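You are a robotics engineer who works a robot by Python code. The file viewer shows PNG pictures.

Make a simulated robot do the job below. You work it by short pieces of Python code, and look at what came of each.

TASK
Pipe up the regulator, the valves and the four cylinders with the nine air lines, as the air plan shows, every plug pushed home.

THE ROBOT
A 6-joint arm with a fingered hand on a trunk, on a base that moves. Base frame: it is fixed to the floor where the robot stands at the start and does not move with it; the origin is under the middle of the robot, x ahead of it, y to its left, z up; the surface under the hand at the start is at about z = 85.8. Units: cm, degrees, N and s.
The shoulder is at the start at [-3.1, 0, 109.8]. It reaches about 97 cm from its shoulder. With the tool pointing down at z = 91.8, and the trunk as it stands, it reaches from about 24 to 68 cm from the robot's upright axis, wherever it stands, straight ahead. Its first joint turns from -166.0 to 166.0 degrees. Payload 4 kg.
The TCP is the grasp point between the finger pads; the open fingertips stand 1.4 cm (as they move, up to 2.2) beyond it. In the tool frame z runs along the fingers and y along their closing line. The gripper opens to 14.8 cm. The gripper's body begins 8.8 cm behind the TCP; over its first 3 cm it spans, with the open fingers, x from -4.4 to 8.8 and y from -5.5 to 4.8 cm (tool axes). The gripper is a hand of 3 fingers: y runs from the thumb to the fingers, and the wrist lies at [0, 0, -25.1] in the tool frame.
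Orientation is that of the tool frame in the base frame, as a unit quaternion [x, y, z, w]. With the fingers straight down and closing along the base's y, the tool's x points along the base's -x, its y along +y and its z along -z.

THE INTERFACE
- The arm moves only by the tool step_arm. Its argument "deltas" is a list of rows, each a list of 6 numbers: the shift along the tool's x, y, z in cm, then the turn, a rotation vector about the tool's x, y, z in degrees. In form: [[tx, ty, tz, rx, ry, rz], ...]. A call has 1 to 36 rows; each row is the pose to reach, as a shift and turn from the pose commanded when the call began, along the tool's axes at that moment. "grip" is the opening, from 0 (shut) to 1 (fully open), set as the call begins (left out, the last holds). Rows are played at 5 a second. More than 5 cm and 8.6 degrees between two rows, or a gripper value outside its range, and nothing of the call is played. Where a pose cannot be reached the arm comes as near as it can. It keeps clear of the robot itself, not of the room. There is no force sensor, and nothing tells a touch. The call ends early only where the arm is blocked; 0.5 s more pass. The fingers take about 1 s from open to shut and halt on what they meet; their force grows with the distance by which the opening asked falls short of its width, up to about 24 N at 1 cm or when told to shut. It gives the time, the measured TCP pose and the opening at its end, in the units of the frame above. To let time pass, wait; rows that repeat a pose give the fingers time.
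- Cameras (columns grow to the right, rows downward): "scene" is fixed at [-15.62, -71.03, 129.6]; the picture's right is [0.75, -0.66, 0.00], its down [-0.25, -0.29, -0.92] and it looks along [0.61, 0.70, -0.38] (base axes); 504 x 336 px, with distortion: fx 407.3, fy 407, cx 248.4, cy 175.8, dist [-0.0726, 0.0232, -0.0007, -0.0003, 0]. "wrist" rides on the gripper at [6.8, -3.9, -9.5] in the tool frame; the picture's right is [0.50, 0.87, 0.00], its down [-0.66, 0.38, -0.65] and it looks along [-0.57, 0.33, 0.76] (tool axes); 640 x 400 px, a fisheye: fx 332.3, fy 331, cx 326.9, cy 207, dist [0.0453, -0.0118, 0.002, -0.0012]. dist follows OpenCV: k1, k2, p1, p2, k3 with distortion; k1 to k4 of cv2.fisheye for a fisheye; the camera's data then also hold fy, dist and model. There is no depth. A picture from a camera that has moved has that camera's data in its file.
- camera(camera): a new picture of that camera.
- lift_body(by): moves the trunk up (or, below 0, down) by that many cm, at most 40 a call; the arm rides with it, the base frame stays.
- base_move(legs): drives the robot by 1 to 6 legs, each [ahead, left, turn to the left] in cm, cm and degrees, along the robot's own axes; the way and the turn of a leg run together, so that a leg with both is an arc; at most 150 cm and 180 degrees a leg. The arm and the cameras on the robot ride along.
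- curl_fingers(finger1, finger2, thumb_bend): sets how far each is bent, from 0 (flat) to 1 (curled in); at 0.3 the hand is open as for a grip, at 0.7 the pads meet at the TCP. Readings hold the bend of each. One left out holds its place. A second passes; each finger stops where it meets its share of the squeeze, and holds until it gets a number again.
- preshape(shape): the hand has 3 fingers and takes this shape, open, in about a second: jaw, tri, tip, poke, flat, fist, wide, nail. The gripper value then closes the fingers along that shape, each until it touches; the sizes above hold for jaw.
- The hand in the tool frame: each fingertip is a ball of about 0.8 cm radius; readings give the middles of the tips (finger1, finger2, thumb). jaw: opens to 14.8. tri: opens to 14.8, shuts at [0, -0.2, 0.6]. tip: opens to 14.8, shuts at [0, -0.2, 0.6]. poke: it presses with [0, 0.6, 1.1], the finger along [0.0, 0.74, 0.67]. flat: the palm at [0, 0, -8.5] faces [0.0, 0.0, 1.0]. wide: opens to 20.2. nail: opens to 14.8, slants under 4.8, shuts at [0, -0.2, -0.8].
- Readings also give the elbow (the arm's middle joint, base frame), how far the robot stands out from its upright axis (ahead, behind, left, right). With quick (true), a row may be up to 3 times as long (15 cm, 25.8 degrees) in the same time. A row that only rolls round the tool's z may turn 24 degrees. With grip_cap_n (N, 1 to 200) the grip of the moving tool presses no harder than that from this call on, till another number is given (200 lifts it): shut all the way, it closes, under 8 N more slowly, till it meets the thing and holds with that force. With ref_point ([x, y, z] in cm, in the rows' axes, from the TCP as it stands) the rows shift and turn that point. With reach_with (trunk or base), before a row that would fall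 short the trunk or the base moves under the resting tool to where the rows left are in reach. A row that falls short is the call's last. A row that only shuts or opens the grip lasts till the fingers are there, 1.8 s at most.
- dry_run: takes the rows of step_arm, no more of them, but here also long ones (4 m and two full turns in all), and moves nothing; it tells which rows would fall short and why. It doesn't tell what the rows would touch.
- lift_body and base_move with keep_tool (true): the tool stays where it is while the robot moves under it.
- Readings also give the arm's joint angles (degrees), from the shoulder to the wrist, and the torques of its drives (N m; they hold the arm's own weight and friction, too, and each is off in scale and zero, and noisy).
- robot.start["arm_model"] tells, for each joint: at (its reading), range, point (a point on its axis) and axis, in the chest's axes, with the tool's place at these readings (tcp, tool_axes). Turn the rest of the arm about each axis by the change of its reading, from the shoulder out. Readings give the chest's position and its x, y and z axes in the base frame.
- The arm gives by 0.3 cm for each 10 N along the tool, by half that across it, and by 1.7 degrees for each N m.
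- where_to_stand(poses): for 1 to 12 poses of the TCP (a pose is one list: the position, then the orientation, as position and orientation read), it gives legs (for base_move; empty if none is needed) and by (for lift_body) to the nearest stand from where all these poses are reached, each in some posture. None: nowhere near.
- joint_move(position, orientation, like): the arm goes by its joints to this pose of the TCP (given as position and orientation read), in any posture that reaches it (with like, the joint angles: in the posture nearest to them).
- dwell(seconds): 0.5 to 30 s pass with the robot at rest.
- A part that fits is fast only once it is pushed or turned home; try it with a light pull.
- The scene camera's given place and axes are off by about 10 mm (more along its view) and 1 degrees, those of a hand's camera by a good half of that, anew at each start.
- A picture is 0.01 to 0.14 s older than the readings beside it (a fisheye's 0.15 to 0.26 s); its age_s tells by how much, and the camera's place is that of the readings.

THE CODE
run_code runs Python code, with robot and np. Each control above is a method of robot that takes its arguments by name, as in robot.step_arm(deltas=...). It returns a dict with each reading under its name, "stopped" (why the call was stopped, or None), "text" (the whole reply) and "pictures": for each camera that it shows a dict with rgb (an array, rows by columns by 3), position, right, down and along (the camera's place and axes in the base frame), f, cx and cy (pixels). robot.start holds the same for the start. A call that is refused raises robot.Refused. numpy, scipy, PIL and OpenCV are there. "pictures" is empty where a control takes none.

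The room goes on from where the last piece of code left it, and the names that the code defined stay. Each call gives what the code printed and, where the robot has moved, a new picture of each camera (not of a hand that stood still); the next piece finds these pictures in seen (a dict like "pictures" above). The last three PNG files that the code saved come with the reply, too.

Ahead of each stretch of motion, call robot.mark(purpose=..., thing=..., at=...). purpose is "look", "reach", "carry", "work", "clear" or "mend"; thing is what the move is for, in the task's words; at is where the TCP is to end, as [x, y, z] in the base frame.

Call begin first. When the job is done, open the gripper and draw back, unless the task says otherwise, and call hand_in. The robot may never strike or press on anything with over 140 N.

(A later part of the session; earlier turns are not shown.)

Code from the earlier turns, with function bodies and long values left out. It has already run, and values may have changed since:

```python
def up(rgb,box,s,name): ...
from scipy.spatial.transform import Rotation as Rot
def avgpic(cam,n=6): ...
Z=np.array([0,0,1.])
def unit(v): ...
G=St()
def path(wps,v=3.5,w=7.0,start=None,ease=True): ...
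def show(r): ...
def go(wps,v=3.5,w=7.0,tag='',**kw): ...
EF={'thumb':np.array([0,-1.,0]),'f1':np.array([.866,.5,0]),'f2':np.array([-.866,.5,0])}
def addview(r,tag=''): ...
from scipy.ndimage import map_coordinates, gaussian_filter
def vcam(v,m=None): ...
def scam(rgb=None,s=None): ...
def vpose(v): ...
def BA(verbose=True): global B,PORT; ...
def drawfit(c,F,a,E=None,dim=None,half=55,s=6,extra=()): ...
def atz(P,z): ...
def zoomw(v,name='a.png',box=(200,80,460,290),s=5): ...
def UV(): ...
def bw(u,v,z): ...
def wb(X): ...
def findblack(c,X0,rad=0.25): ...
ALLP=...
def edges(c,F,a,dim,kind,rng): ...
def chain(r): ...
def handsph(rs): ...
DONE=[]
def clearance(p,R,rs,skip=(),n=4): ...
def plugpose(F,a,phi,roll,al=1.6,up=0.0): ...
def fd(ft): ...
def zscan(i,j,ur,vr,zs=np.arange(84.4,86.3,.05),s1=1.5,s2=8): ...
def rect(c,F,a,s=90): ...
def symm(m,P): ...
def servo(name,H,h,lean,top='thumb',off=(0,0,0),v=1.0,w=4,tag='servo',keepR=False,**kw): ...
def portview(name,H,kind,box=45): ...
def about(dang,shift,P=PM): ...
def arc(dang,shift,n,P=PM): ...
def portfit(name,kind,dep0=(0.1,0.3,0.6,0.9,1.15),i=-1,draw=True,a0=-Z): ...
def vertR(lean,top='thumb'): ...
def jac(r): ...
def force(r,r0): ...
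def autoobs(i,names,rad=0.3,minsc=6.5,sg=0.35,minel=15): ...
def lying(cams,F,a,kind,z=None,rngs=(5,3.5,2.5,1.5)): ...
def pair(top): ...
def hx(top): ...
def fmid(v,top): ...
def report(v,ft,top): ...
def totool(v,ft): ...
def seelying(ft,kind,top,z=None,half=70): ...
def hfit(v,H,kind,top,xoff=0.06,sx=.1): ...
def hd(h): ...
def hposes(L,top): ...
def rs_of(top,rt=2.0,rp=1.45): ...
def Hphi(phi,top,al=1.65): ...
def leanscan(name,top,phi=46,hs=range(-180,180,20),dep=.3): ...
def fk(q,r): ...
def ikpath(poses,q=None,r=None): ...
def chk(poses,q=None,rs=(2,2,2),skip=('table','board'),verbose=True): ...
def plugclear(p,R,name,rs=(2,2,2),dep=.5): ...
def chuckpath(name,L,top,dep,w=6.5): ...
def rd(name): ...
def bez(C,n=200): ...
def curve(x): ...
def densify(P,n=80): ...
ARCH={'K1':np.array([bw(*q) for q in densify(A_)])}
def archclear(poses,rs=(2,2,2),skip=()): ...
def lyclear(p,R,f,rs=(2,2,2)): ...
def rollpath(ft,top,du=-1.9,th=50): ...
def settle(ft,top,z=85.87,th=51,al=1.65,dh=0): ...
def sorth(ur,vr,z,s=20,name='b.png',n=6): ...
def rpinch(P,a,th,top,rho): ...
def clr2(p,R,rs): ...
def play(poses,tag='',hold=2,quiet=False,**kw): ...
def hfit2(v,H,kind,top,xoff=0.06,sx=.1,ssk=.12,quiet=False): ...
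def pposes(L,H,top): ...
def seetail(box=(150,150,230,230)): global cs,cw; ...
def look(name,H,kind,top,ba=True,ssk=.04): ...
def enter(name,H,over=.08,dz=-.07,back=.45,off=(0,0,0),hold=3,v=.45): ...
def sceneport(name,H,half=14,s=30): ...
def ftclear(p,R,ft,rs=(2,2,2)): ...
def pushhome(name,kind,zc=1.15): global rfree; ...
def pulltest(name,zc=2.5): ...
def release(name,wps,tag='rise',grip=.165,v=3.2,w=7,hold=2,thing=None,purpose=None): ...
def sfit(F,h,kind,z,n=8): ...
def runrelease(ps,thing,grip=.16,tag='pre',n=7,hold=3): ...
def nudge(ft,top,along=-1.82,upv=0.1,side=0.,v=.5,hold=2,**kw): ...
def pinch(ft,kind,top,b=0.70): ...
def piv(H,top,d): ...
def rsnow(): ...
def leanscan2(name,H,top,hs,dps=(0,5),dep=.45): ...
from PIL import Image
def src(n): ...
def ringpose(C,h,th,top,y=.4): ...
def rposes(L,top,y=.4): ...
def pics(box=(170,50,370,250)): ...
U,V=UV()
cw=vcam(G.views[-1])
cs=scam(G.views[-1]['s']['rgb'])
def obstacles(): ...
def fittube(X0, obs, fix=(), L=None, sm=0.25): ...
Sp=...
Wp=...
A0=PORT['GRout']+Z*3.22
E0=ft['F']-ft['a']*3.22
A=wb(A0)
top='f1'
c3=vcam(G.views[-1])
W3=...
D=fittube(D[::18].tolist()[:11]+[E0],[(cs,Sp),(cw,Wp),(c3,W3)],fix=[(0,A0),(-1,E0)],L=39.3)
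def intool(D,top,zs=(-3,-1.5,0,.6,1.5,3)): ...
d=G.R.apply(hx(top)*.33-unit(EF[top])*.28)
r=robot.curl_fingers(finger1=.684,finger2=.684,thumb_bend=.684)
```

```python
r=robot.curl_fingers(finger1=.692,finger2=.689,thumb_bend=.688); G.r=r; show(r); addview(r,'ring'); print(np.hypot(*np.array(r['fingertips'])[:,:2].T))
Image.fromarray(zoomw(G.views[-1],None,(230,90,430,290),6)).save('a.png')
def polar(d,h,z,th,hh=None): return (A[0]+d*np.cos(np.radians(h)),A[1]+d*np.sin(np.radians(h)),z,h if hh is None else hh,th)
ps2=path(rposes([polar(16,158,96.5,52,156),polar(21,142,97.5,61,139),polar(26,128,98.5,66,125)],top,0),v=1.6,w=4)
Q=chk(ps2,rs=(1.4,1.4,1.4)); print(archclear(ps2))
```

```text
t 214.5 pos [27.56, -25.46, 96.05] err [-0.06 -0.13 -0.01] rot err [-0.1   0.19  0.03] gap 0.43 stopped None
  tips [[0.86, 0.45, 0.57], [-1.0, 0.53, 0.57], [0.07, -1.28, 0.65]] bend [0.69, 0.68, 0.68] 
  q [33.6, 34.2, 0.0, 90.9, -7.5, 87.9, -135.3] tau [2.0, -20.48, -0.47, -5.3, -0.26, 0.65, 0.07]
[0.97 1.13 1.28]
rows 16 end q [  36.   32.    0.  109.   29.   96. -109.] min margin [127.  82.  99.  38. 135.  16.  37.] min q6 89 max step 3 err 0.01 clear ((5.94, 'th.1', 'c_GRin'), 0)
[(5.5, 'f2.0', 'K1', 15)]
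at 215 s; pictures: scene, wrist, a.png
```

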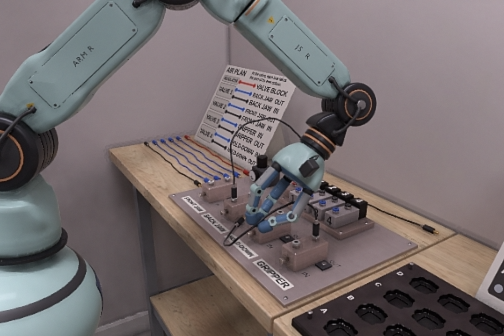

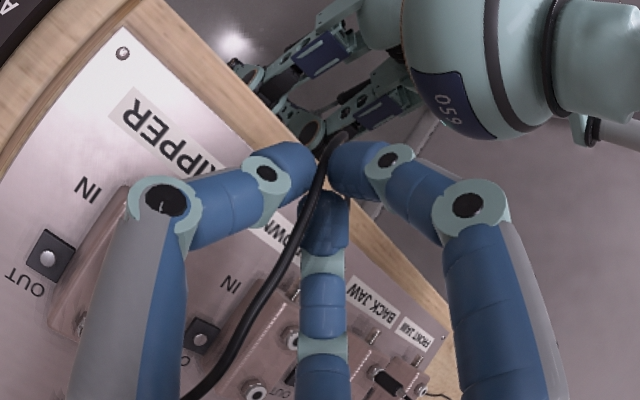

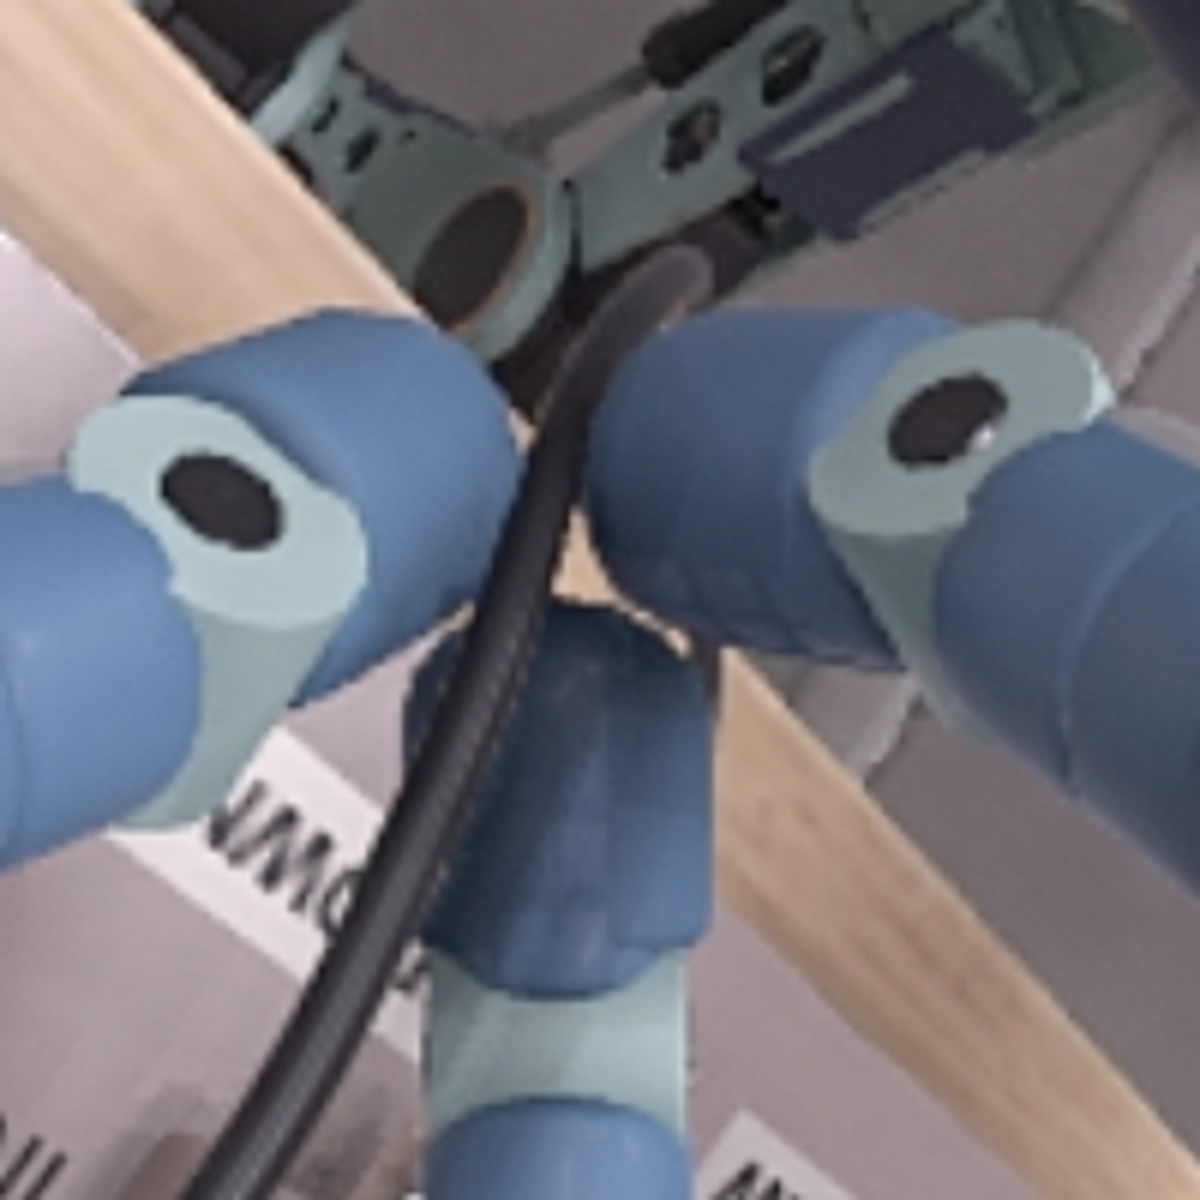

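```python
r=robot.curl_fingers(finger2=.697,thumb_bend=.697); G.r=r; show(r); addview(r,'ring'); print(np.hypot(*np.array(r['fingertips'])[:,:2].T))
a1=zoomw(G.views[-1],None,(260,110,400,250),6); rfree=G.r
robot.mark(purpose='mend',thing='black air line of GRIPPER OUT: slide along the tube to its free plug',at=ps2[-1][0].tolist())
r=play(ps2[:6],tag='slide',hold=0); print(force(G.r,rfree))
Image.fromarray(np.hstack([a1,zoomw(G.views[-1],None,(260,110,400,250),6)])).save('a.png'); pics((150,110,350,280))
```

```text
t 215.4 pos [27.57, -25.46, 96.05] err [-0.05 -0.13 -0.01] rot err [-0.1   0.19  0.03] gap 0.36 stopped None
  tips [[0.96, 0.59, 0.67], [-0.97, 0.5, 0.63], [-0.01, -1.07, 0.54]] bend [0.68, 0.69, 0.69] 
  q [33.6, 34.2, 0.0, 90.9, -7.5, 87.9, -135.3] tau [1.74, -20.53, -0.06, -5.32, -0.24, 0.61, 0.06]
[1.13 1.09 1.07]
t 217.0 pos [24.96, -20.98, 96.91] err [ 0.04 -0.07 -0.04] rot err [0.04 0.15 0.29] gap 0.29 stopped None
  tips [[0.85, 0.53, 0.54], [-0.97, 0.5, 0.63], [0.04, -1.13, 0.65]] bend [0.7, 0.69, 0.69] 
  q [36.7, 36.2, 0.0, 93.1, 2.0, 96.7, -125.0] tau [2.46, -19.48, -0.07, -3.73, -0.18, 1.41, 0.07]
[ 4.18 -2.32 -0.28]
at 217 s; pictures: scene, wrist, a.png, w.png, s.png
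```

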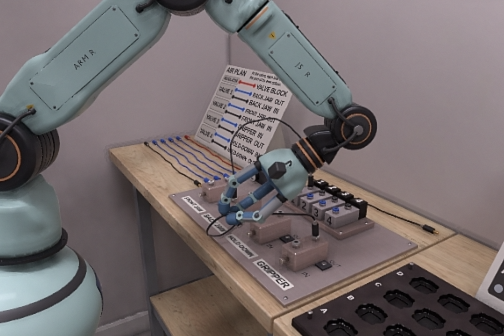

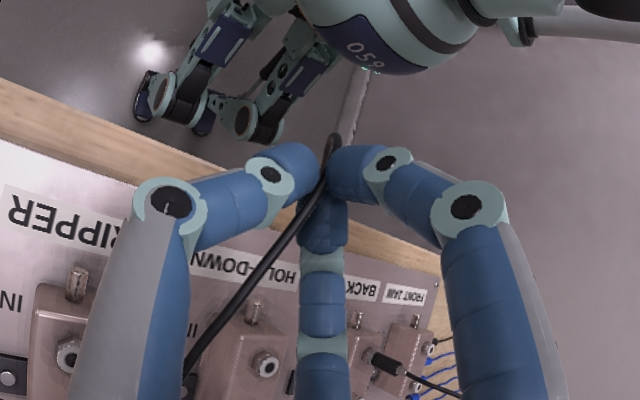

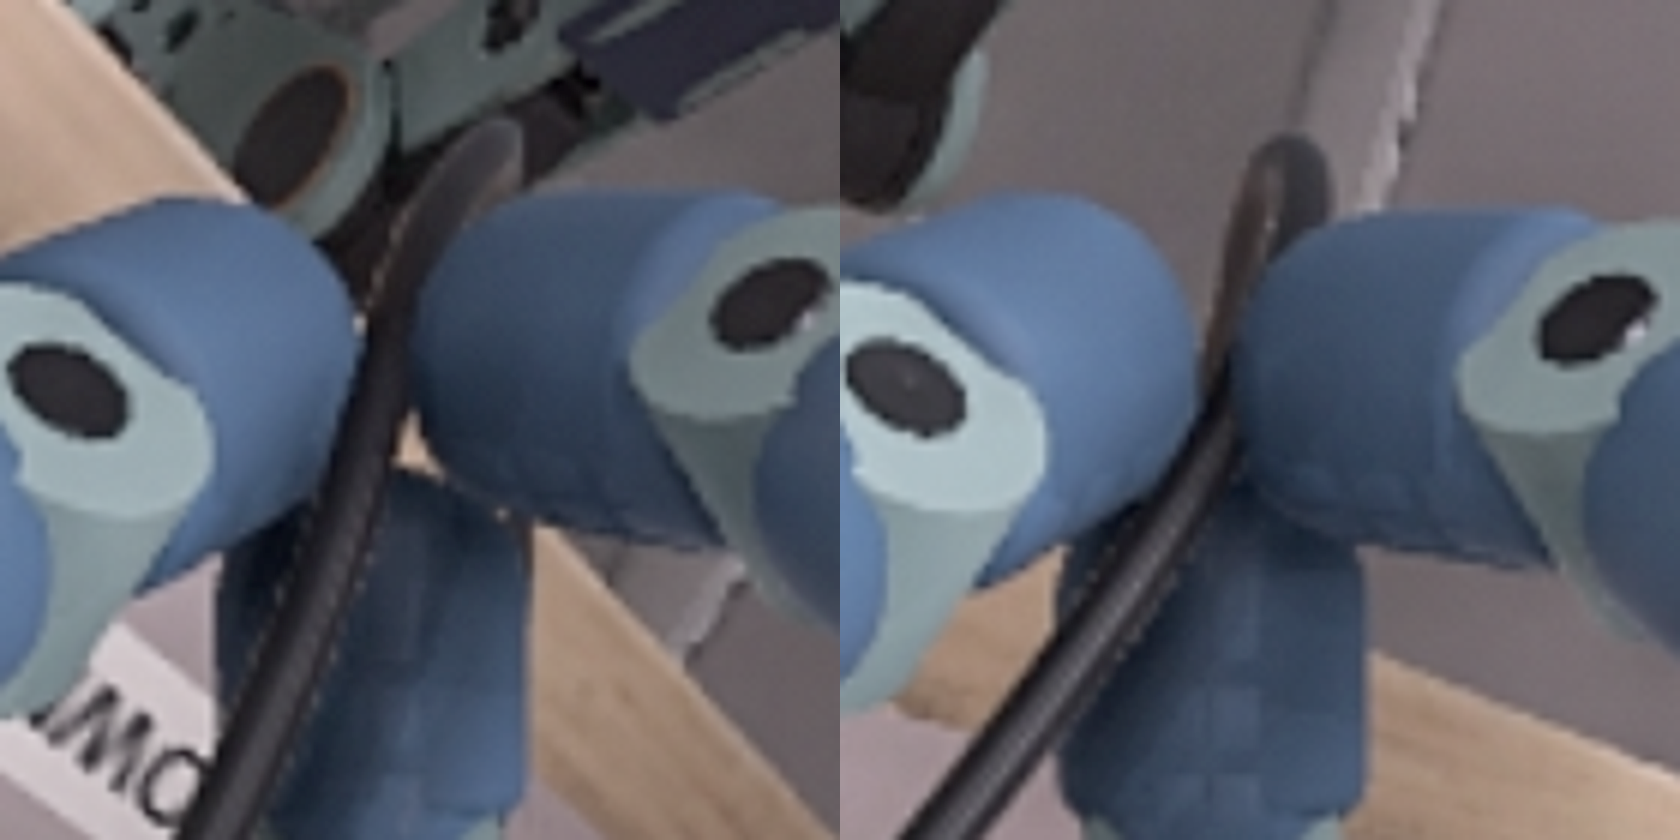

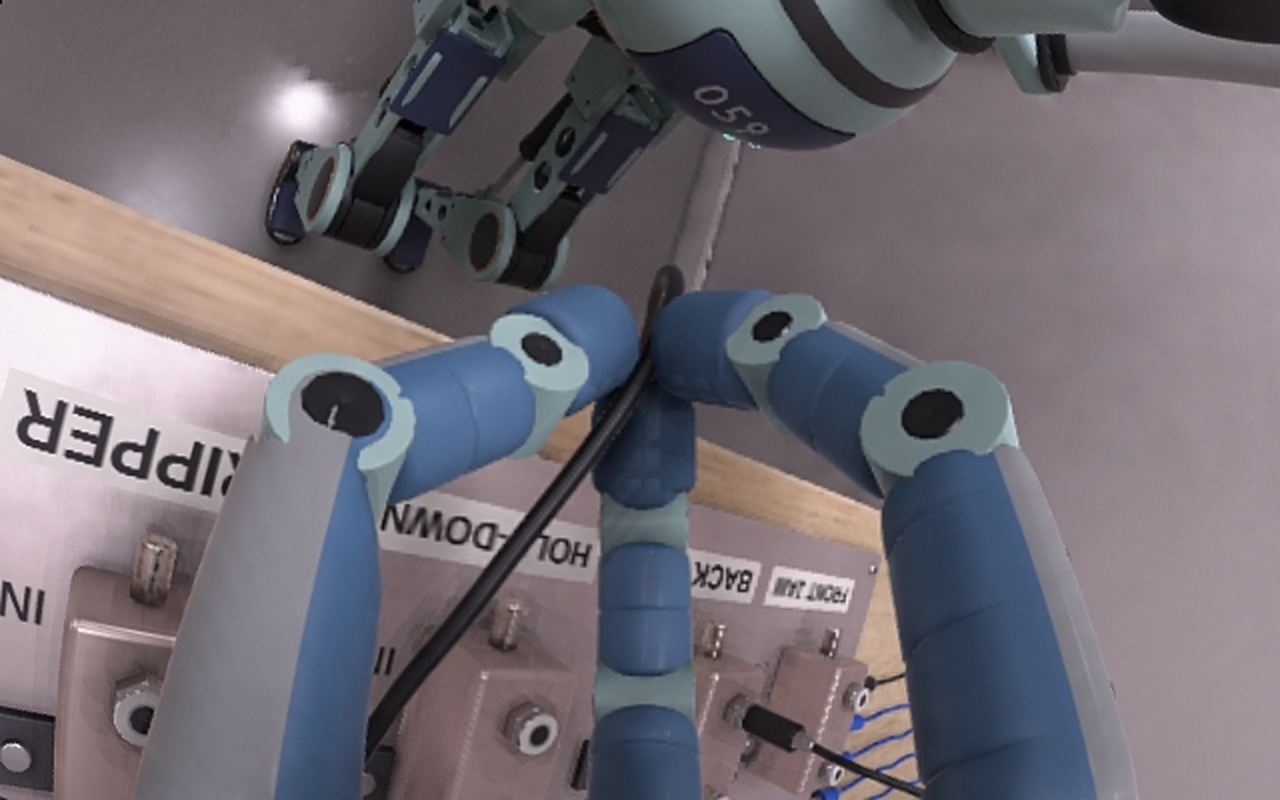

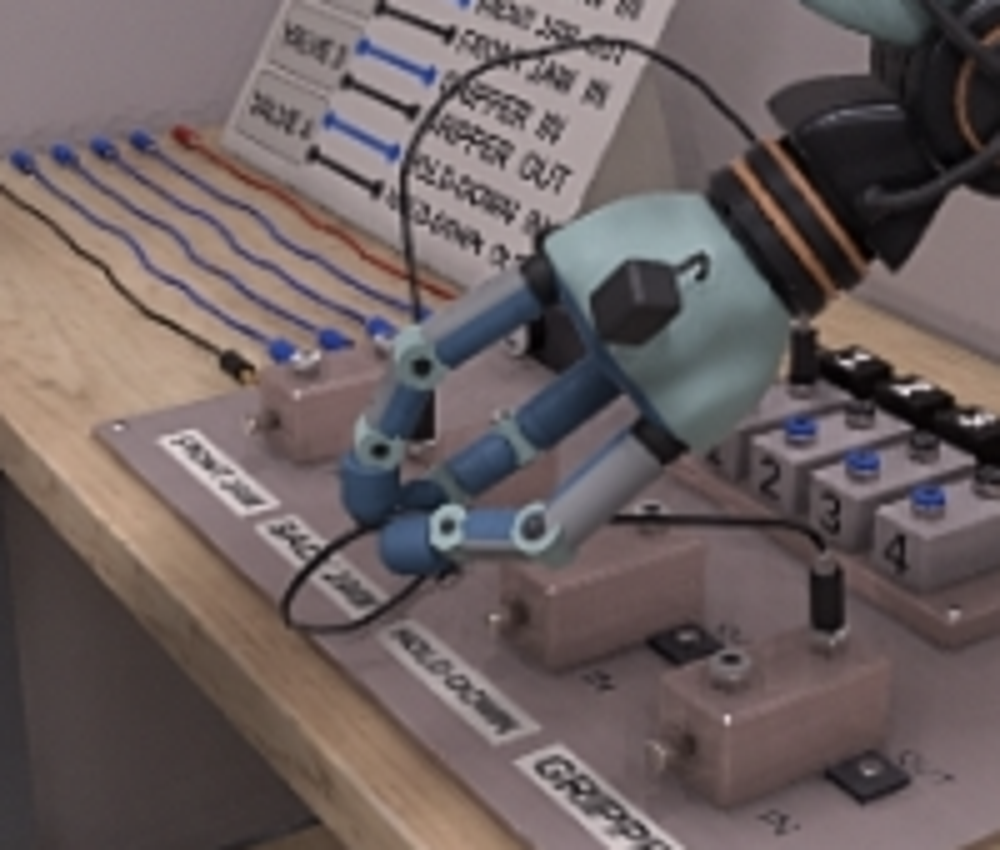

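```python
ps2=path(rposes([polar(20.5,143,96.5,64,141),polar(26,129,97,69,127)],top,0),v=1.5,w=4)
Q=chk(ps2,rs=(1.4,1.4,1.4)); print(archclear(ps2))
r=play(ps2,tag='slide',hold=0); print(force(G.r,rfree))
Image.fromarray(zoomw(G.views[-1],None,(240,70,420,250),6)).save('a.png'); pics((150,110,350,280))
```

```text
rows 11 end q [  35.   36.    0.  108.   28.   97. -111.] min margin [127.  79.  99.  39. 136.  14.  48.] min q6 97 max step 3 err 0.01 clear ((5.75, 'f2.0', 'P_BJin'), 10)
[(5.3, 'f2.0', 'K1', 10)]
t 219.6 pos [25.73, -7.45, 97.36] err [ 0.01 -0.1   0.14] rot err [ 0.29  0.19 -0.06] gap 0.21 stopped None
  tips [[0.8, 0.57, 0.6], [-0.85, 0.37, 0.62], [-0.02, -0.98, 0.59]] bend [0.69, 0.69, 0.69] 
  q [35.6, 36.0, 0.0, 107.6, 27.8, 97.5, -111.0] tau [2.21, -19.36, -0.21, -3.14, 0.14, 0.82, 0.03]
[ 2.33 -4.76  0.88]
at 220 s; pictures: scene, wrist, a.png, w.png, s.png
```

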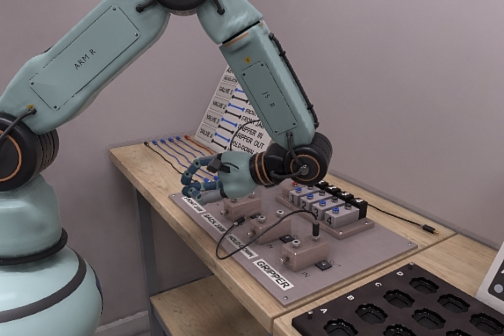

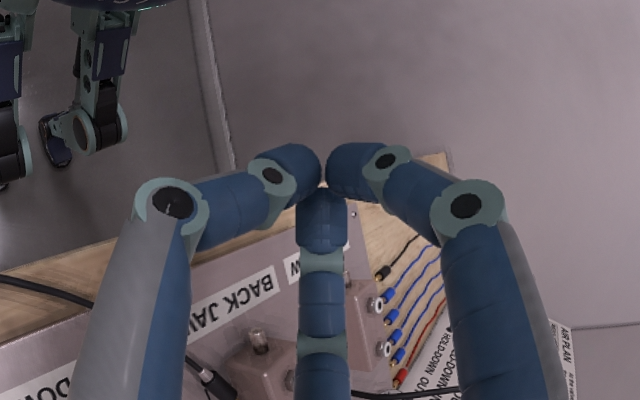

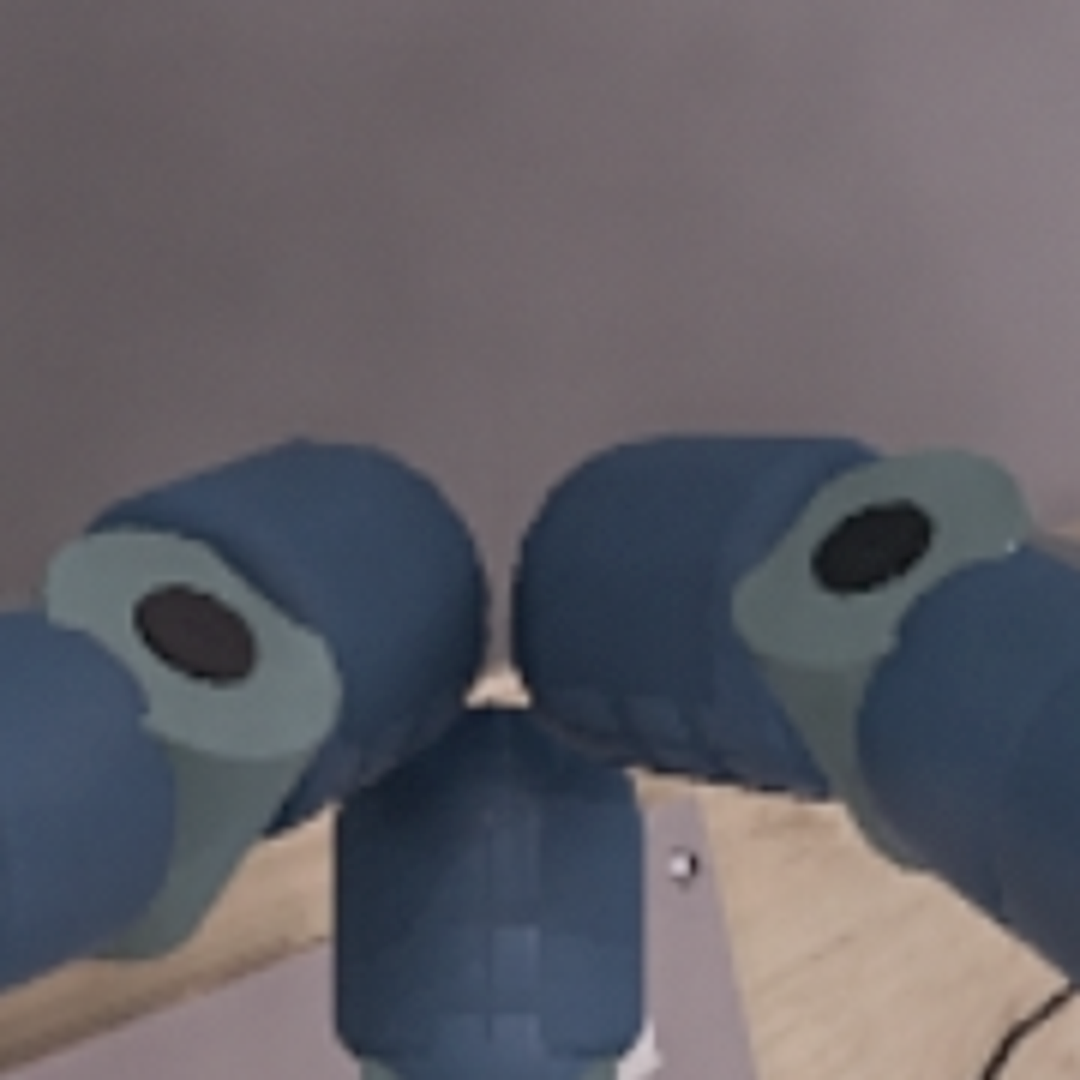

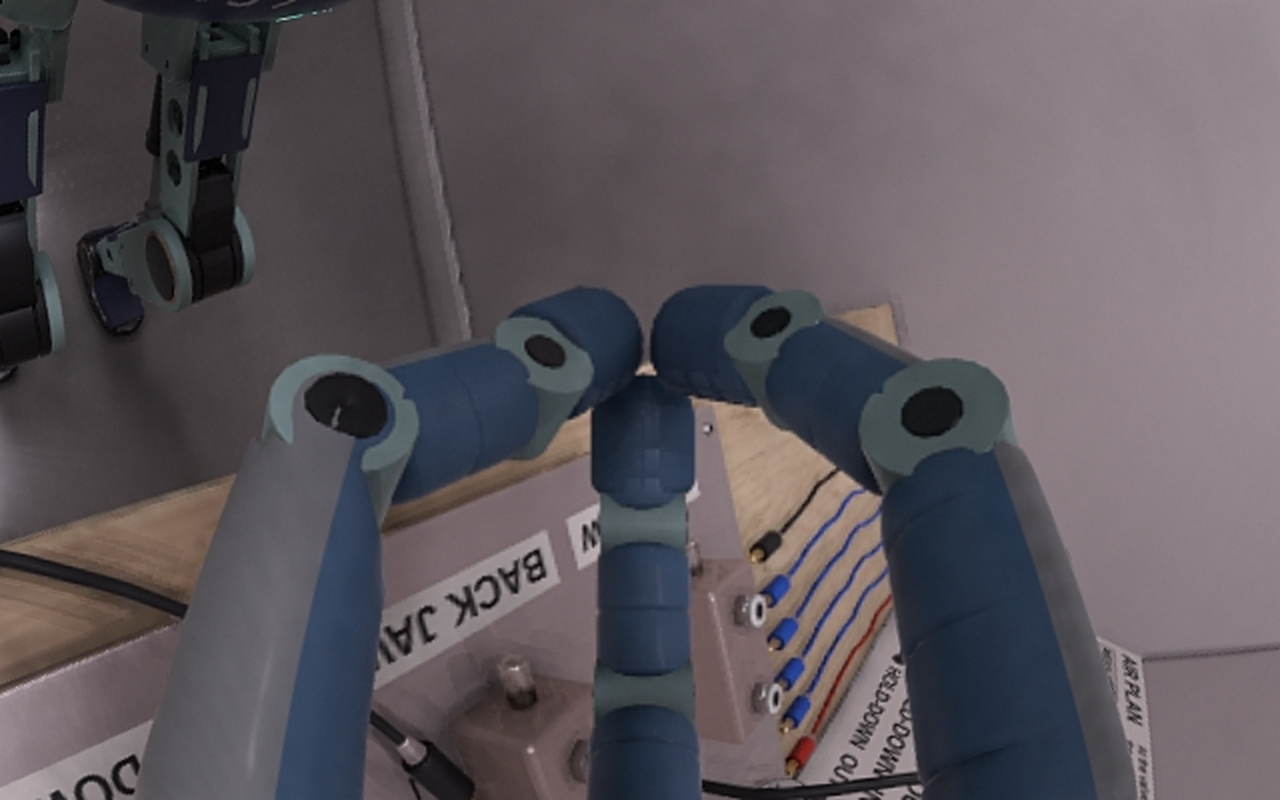

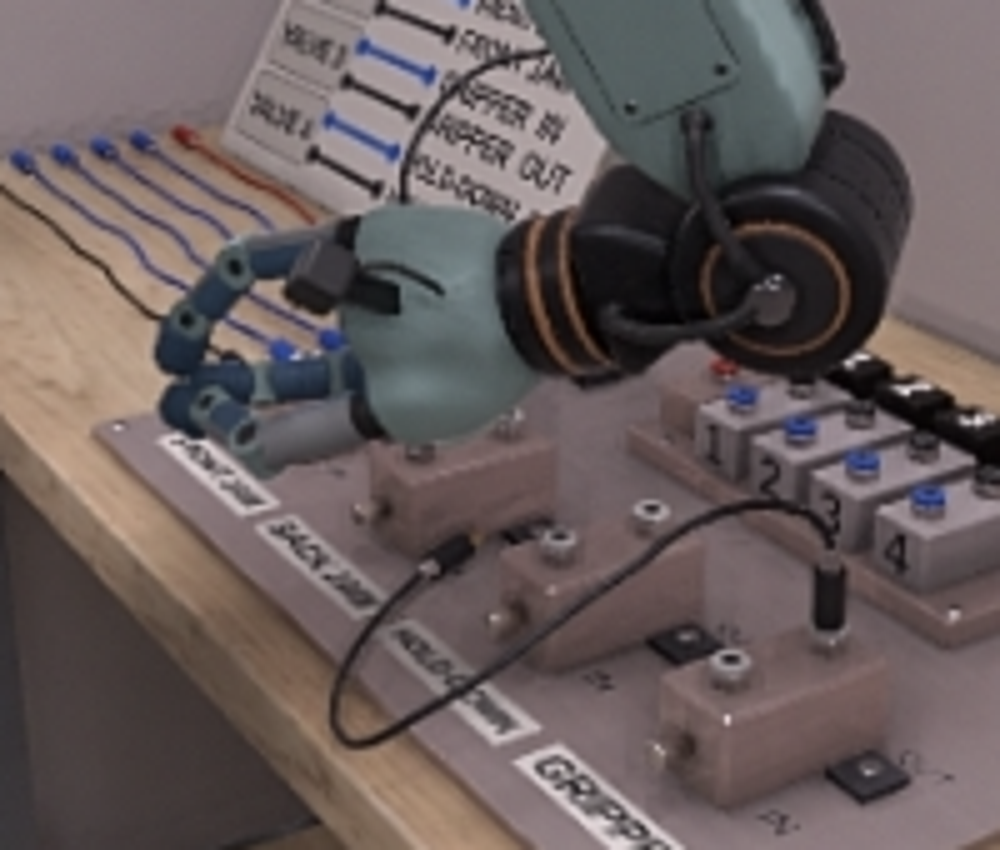

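```python
cs=scam(avgpic('scene',8)[0]['rgb'].astype(np.uint8)); cw=vcam(G.views[-1])
f0=sfit(bw(38.3,-3.6,86.43),20,'k',86.43)
ft=lying([cw,cs],f0['F'],f0['a'],'k',86.43); print(wb(ft['F']),np.degrees(np.arctan2(ft['a']@V,ft['a']@U)),ft['n'],ft['rms'])
Image.fromarray(drawfit(cw,ft['F'],ft['a'],ft['E'][0],None,45,10)).save('a.png')
up(cs['rgb'],(205,185,325,270),11,'s.png')
for al in (1.65,1.85):
  for dh in (6,0,-6):
    for th,rho in ((45,0),(51,0)):
        a=Rot.from_euler('z',dh,degrees=True).apply(ft['a']); p,R=rpinch(atz(ft['F']-ft['a']*al,86.65),a,th,'f1',rho)
        print(al,dh,th,rho,clearance(p,R,(2,2,1.9),skip=('board','table'),n=3),np.round(ikpath(path([(p,R)]))[-1]))
```

```text
scene: F [38.64 -2.93 86.43] heading 25 [35] 0.31
[38.53 -3.1  86.48] 22.468548144565425 [29, 34] 0.5853883193149965
1.65 6 45 0 [(-0.52, 'th.2', 'BJ'), (-0.1, 'f2.1', 'HD'), (0.21, 'th.1', 'BJrod')] [  34.   24.    0.  148.  124.   48. -115.    0.]
1.65 6 51 0 [(-0.53, 'th.2', 'BJ'), (-0.02, 'f2.1', 'HD'), (0.17, 'f2.0', 'HDrod')] [  37.   28.    0.  149.  124.   58. -120.    0.]
1.65 0 45 0 [(-0.68, 'th.2', 'BJ'), (-0.14, 'th.1', 'BJrod'), (0.46, 'f2.1', 'HD')] [  32.   23.    0.  150.  133.   49. -116.    0.]
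1.65 0 51 0 [(-0.69, 'th.2', 'BJ'), (-0.05, 'th.1', 'BJrod'), (0.43, 'f2.0', 'HDrod')] [  34.   28.    0.  151.  134.   59. -122.    0.]
1.65 -6 45 0 [(-0.84, 'th.2', 'BJ'), (-0.46, 'th.1', 'BJrod'), (0.9, 'f2.1', 'HD')] [  28.   23.    0.  152.  143.   50. -117.    0.]
1.65 -6 51 0 [(-0.85, 'th.2', 'BJ'), (-0.35, 'th.1', 'BJrod'), (0.88, 'f2.0', 'HDrod')] [  31.   28.    0.  154.  144.   61. -122.    0.]
1.85 6 45 0 [(-0.35, 'f1.2', 'BJ'), (0.02, 'f2.1', 'HD'), (0.27, 'f2.0', 'HDrod')] [  35.   24.    0.  148.  123.   49. -115.    0.]
1.85 6 51 0 [(-0.33, 'th.2', 'BJ'), (0.1, 'f2.0', 'HDrod'), (0.11, 'f2.1', 'HD')] [  37.   28.    0.  149.  124.   58. -121.    0.]
1.85 0 45 0 [(-0.48, 'th.2', 'BJ'), (0.01, 'th.1', 'BJrod'), (0.5, 'f2.0', 'HDrod')] [  32.   23.    0.  150.  133.   49. -117.    0.]
1.85 0 51 0 [(-0.5, 'th.2', 'BJ'), (0.09, 'th.1', 'BJrod'), (0.39, 'f2.0', 'HDrod')] [  35.   28.    0.  152.  134.   59. -122.    0.]
1.85 -6 45 0 [(-0.65, 'th.2', 'BJ'), (-0.34, 'th.1', 'BJrod'), (0.92, 'f2.0', 'HDrod')] [  29.   23.    0.  152.  143.   50. -118.    0.]
1.85 -6 51 0 [(-0.66, 'th.2', 'BJ'), (-0.23, 'th.1', 'BJrod'), (0.89, 'f2.0', 'HDrod')] [  31.   28.    0.  154.  143.   61. -122.    0.]
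at 220 s; pictures: c.png, a.png, s.png
```

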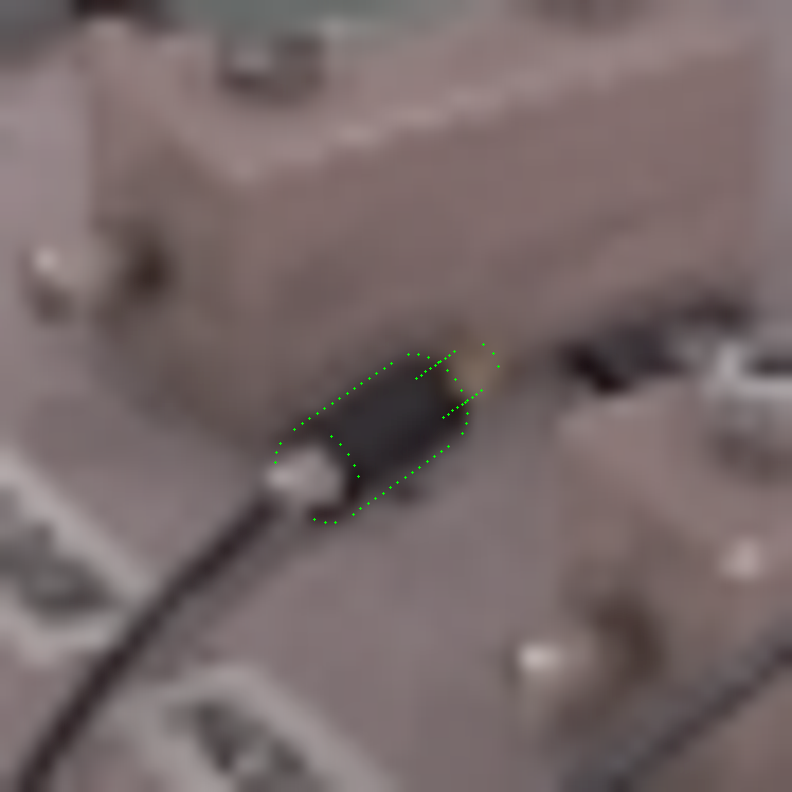

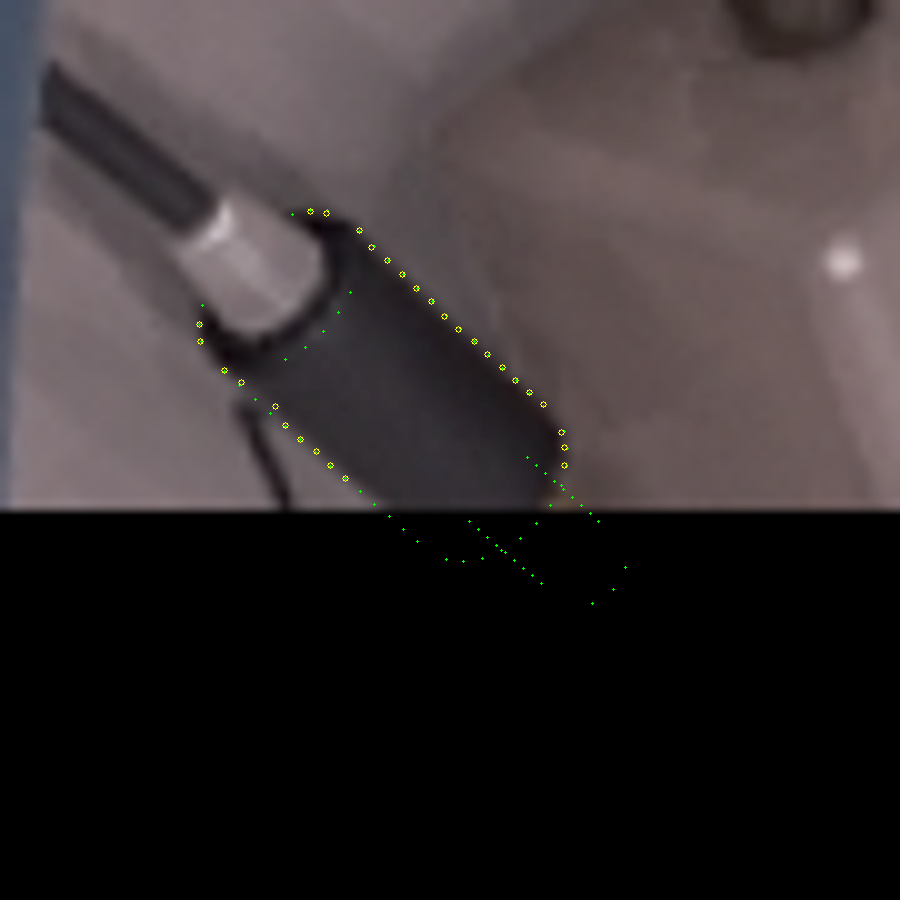

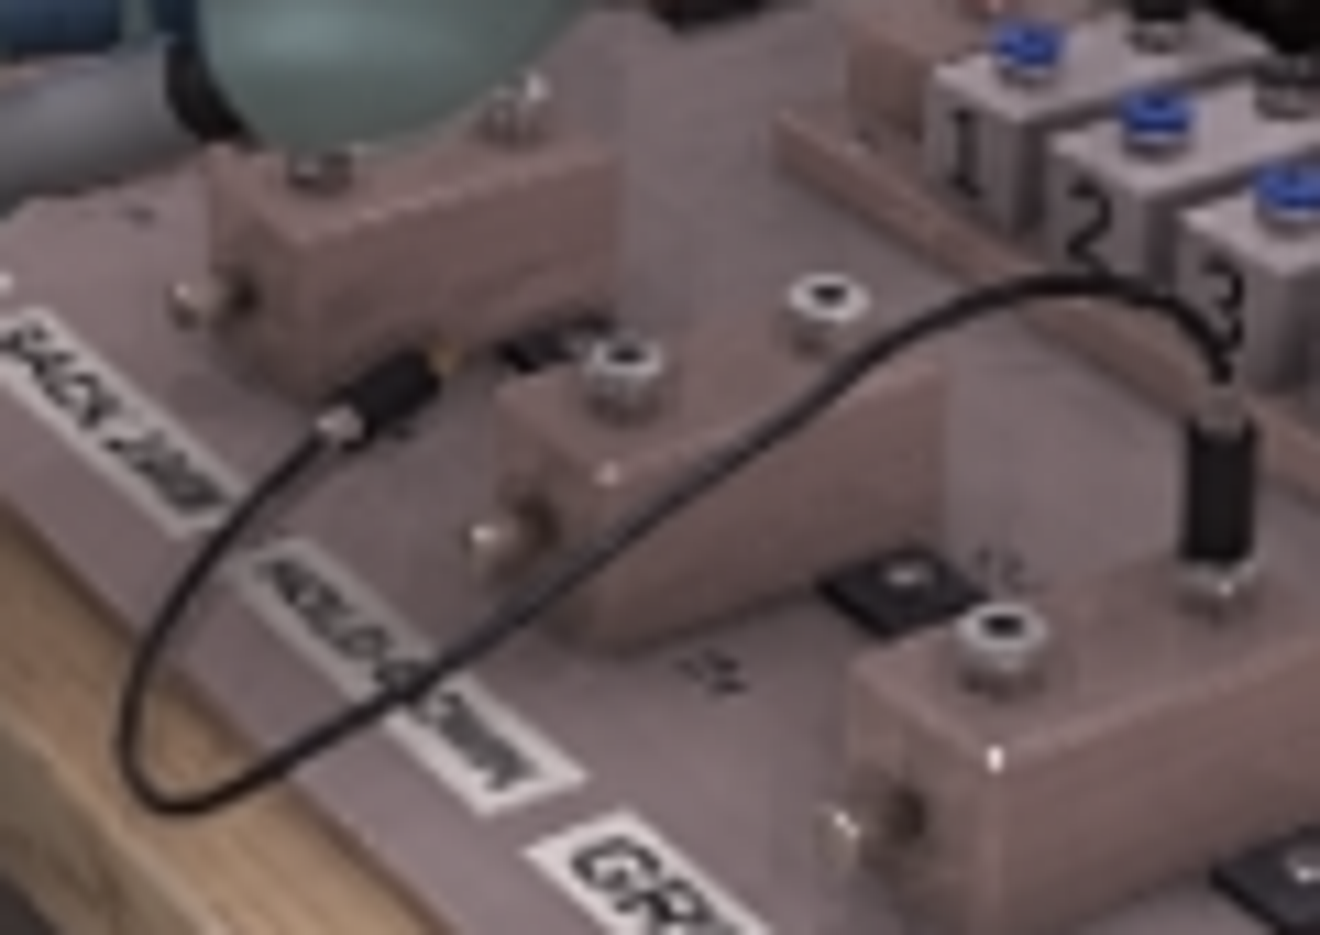

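```python
Sp=np.array([(1222,375),(1205,330),(1150,293),(1060,283),(960,305),(870,360),(770,440),(620,530),(450,660),(300,765),(190,808),(135,785),(128,720),(160,620),(230,520),(315,438)])/11+[204.55,184.55]
Wp=np.array([(0,558),(45,566),(90,577),(135,591),(180,608),(374,716),(398,740)])/2-.25
E0=ft['F']-ft['a']*3.22
X0=densify([A0,bw(41,-22,96),bw(36,-20,95),bw(30,-17,91.5),bw(26.5,-13,88.5),bw(28,-8,86.8),E0],13)
D=fittube(X0,[(cs,Sp),(cw,Wp)],fix=[(0,A0),(-1,E0)],L=39.0)
def ptube(D,st=12):
    s=np.r_[0,np.cumsum(np.linalg.norm(np.diff(D,axis=0),axis=1))]
    for j in range(0,199,st):
        t=wb(unit(D[j+1]-D[j])); print('%.1f'%s[j],np.round(wb(D[j]),2),'hd %.0f el %.0f'%(np.degrees(np.arctan2(t[1],t[0])),np.degrees(np.arcsin(t[2]))))
ptube(D,8)
```

```text
rms 0.17 length 39.0
0.0 [ 42.6  -22.73  94.  ] hd 178 el 70
1.7 [ 41.74 -22.58  95.46] hd 165 el 43
3.3 [ 40.49 -22.21  96.24] hd 164 el 17
4.8 [ 39.01 -21.8   96.46] hd 166 el -2
6.4 [ 37.46 -21.5   96.24] hd 173 el -15
8.0 [ 36.   -21.41  95.71] hd 180 el -24
9.5 [ 34.59 -21.4   95.05] hd 177 el -25
11.1 [ 33.17 -21.25  94.43] hd 170 el -22
12.6 [ 31.77 -20.97  93.82] hd 167 el -26
14.2 [ 30.45 -20.67  93.05] hd 166 el -34
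15.8 [ 29.24 -20.32  92.13] hd 160 el -39
17.3 [ 28.15 -19.81  91.14] hd 148 el -41
18.9 [ 27.22 -19.08  90.12] hd 133 el -40
20.5 [ 26.5  -18.09  89.12] hd 117 el -37
22.0 [ 26.08 -16.87  88.22] hd 99 el -31
23.6 [ 26.04 -15.5   87.5 ] hd 83 el -23
25.2 [ 26.37 -14.06  86.97] hd 72 el -16
26.7 [ 26.93 -12.64  86.6 ] hd 64 el -11
28.3 [ 27.66 -11.28  86.35] hd 58 el -6
29.9 [ 28.53 -10.    86.24] hd 53 el -2
31.4 [29.51 -8.79 86.23] hd 48 el 1
33.0 [30.58 -7.66 86.24] hd 44 el -0
34.5 [31.73 -6.6  86.23] hd 40 el -0
36.1 [32.97 -5.67 86.24] hd 33 el 1
37.6 [34.3  -4.89 86.31] hd 26 el 5
at 220 s; pictures: none, as the robot has not moved
```

```python
ps=path(hposes([(26.6,-8,96,92,42),(27.3,-11.3,90.5,64,24),(27.5,-11.55,87.6,59,20)],top),v=3,w=7.5)
Q=chk(ps,rs=(2.3,2.3,2.3)); ARCH['tmp']=D; print(archclear(ps,(2.3,2.3,2.3))); del ARCH['tmp']
robot.mark(purpose='mend',thing='black air line of GRIPPER OUT: pinch its tube at the front edge',at=ps[-1][0].tolist())
r=play(ps,tag='tube',hold=2,grip=.17); pics((170,160,330,280))
```

```text
rows 13 end q [ 44.  15.   0. 140.  54.  33. -84.] min margin [114.  84.  99.   7. 110.  20.  62.] min q6 33 max step 8 err 0.00 clear ((4.62, 'f2.2', 'HDrod'), 12)
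[(1.2, 'f2.2', 'tmp', 12), (5.7, 'f2.0', 'K1', 0)]
t 223.2 pos [25.65, -15.67, 88.2] err [ 0.09 -0.13 -0.24] rot err [ 0.1   0.41 -0.17] gap 2.62 stopped None
  tips [[1.73, 1.0, 0.58], [-1.79, 1.06, 0.59], [0.1, -2.15, 0.61]] bend [0.64, 0.63, 0.63] 
  q [44.4, 14.8, 0.0, 139.5, 53.7, 32.8, -82.5] tau [1.03, -13.07, 0.06, -3.01, 0.15, 0.17, -0.02]
at 223 s; pictures: scene, wrist, w.png, s.png
```

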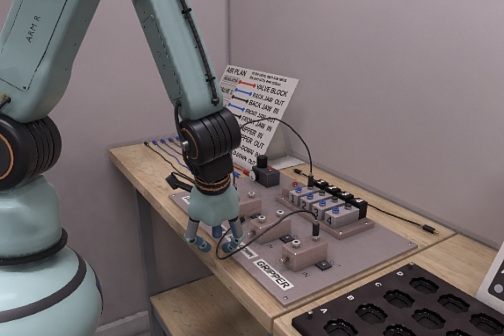

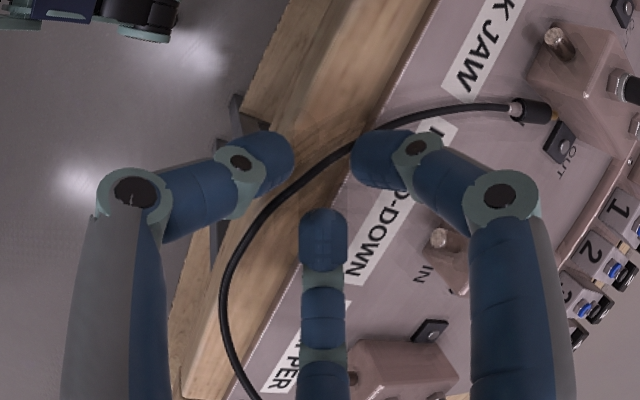

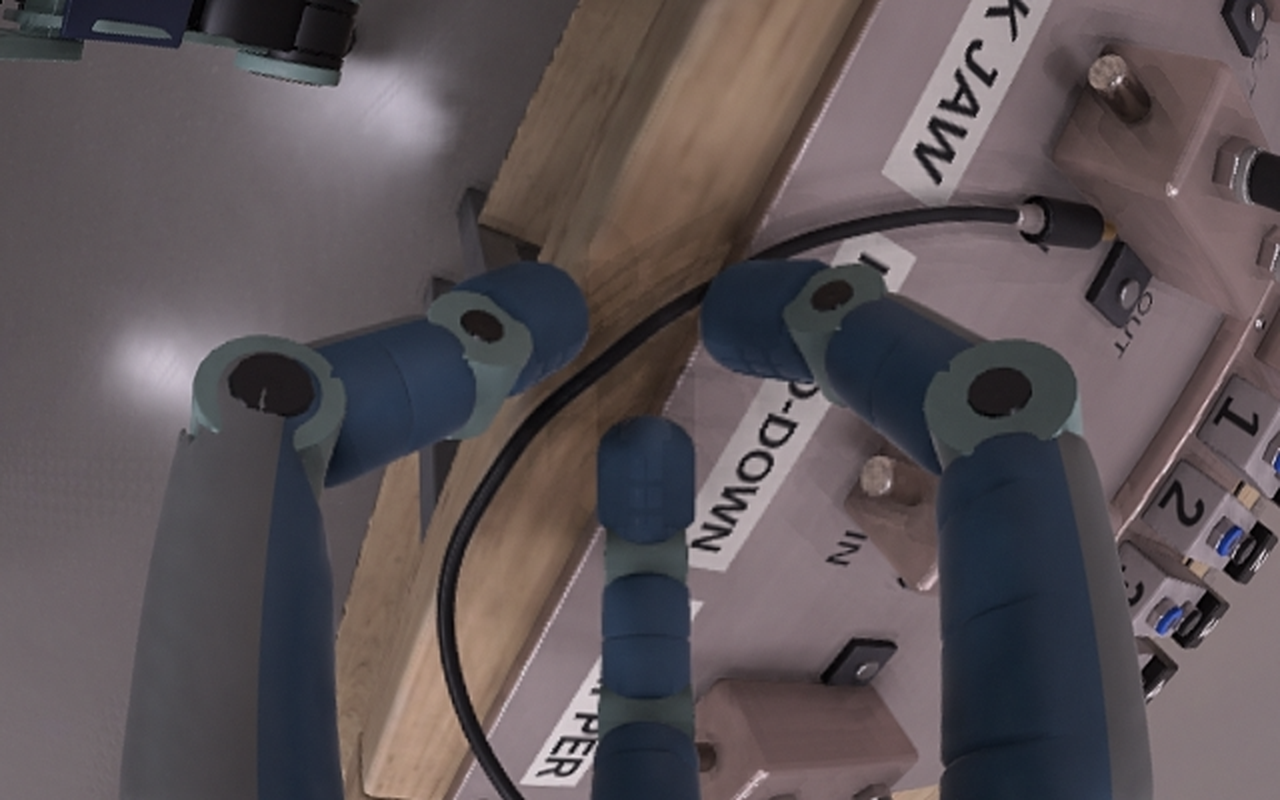

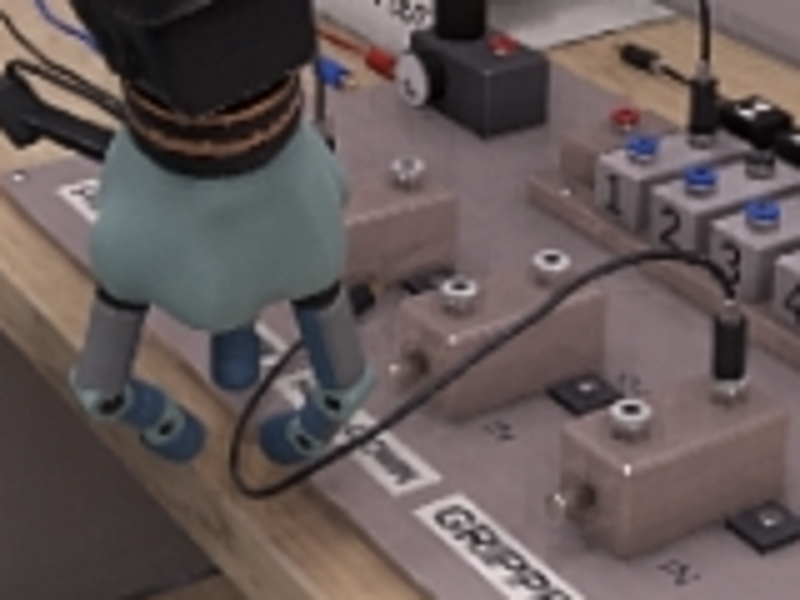

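```python
i=len(G.views)-1
t=autoobs(i,[k for k in ALLP if k not in DONE],.25,minel=12); BA(False); U,V=UV()
c3=vcam(G.views[-1])
def ridge(c,px,w=7):
    # snap rough points onto the dark tube's middle
    g=gaussian_filter(c['rgb'].astype(float).max(-1),.7); px=np.array(px,float); t=np.gradient(px,axis=0); t/=np.linalg.norm(t,axis=1)[:,None]; n=np.c_[-t[:,1],t[:,0]]; out=[]
    for q,m in zip(px,n):
        s=np.arange(-w*2,w*2+.01,.25); v=map_coordinates(g,(q[None]+s[:,None]*m)[:,::-1].T,order=1,mode='nearest'); d=np.gradient(v)
        a=np.where((s<0)&(s>-w*1.5),d,9).argmin(); b=np.where((s>0)&(s<w*1.5),d,-9).argmax(); out.append(q+m*(s[a]+s[b])/2)
    return np.array(out)
W3=np.array([(505,785),(468,725),(448,650),(448,580),(470,515),(515,447),(565,394),(615,355),(660,320),(695,297),(780,250),(850,228),(920,215),(990,213)])/2-.25
W3s=ridge(c3,W3,5); print(np.round(np.linalg.norm(W3s-W3,axis=1),1))
D=fittube(D[np.linspace(0,199,13).astype(int)],[(cs,Sp),(cw,Wp),(c3,W3s)],fix=[(0,A0),(-1,E0)],L=39.0); ptube(D[:],8)
f3=lying([c3],ft['F'],ft['a'],'k',86.43); print(wb(f3['F']),wb(f3['a']))
p,R=vpose(G.views[-1]); print('mid',wb(p+R.apply(fmid(G.views[-1],top))))
```

```text
[0.7 0.8 0.1 0.1 0.5 0.3 0.1 0.6 0.6 0.5 0.2 0.6 0.4 0.9]
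rms 0.22 length 39.1
0.0 [ 42.6  -22.73  94.  ] hd -180 el 70
1.7 [ 41.74 -22.6   95.45] hd 166 el 43
3.3 [ 40.48 -22.26  96.25] hd 164 el 18
4.8 [ 38.99 -21.86  96.5 ] hd 167 el -1
6.4 [ 37.44 -21.58  96.31] hd 174 el -15
8.0 [ 35.97 -21.52  95.79] hd -180 el -24
9.5 [ 34.55 -21.51  95.14] hd 177 el -25
11.1 [ 33.13 -21.34  94.51] hd 169 el -23
12.7 [ 31.74 -21.04  93.87] hd 166 el -27
14.2 [ 30.43 -20.72  93.09] hd 165 el -34
15.8 [ 29.23 -20.35  92.16] hd 159 el -39
17.4 [ 28.15 -19.84  91.16] hd 149 el -41
18.9 [ 27.2  -19.11  90.14] hd 134 el -40
20.5 [ 26.46 -18.13  89.15] hd 118 el -36
22.1 [ 26.01 -16.91  88.27] hd 100 el -31
23.6 [ 25.98 -15.53  87.55] hd 82 el -23
25.2 [ 26.33 -14.08  87.04] hd 71 el -14
26.8 [ 26.92 -12.65  86.73] hd 64 el -8
28.4 [ 27.65 -11.29  86.56] hd 59 el -6
29.9 [ 28.52 -10.    86.37] hd 53 el -8
31.5 [29.49 -8.8  86.15] hd 48 el -6
33.0 [30.57 -7.68 86.06] hd 44 el 1
34.6 [31.72 -6.63 86.14] hd 39 el 5
36.2 [32.97 -5.7  86.31] hd 33 el 6
37.7 [34.31 -4.91 86.45] hd 27 el 3
[38.56 -3.05 86.38] [ 0.92  0.38 -0.02]
mid [ 27.42 -11.73  87.4 ]
at 223 s; pictures: none, as the robot has not moved
```

```python
robot.mark(purpose='mend',thing='black air line of GRIPPER OUT: pinch its tube at the front edge',at=(G.p-Z*1.05).tolist())
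r=go([(G.p-Z*1.05,G.R)],v=.5,tag='tube',hold=1)
r=robot.curl_fingers(finger2=.703,thumb_bend=.695); G.r=r; show(r); addview(r,'tpinch')
Image.fromarray(zoomw(G.views[-1],None,(230,90,430,290),6)).save('a.png')
```

```text
t 224.4 pos [25.56, -15.61, 87.3] err [ 0.   -0.07 -0.09] rot err [ 0.08  0.41 -0.08] gap 2.62 stopped None
  tips [[1.73, 1.0, 0.58], [-1.79, 1.06, 0.59], [0.1, -2.15, 0.61]] bend [0.64, 0.63, 0.63] 
  q [44.2, 16.6, 0.0, 139.6, 56.2, 31.7, -85.4] tau [1.19, -12.85, -0.32, -2.89, 0.11, 0.21, 0.07]
t 225.3 pos [25.56, -15.62, 87.31] err [ 0.   -0.08 -0.08] rot err [ 0.08  0.41 -0.08] gap 1.12 stopped None
  tips [[1.73, 1.0, 0.58], [-0.86, 0.5, 0.66], [0.0, -0.97, 0.61]] bend [0.64, 0.68, 0.69] 
  q [44.2, 16.6, 0.0, 139.6, 56.2, 31.7, -85.4] tau [1.38, -12.82, -0.09, -2.83, 0.09, 0.22, 0.06]
at 225 s; pictures: scene, wrist, a.png
```

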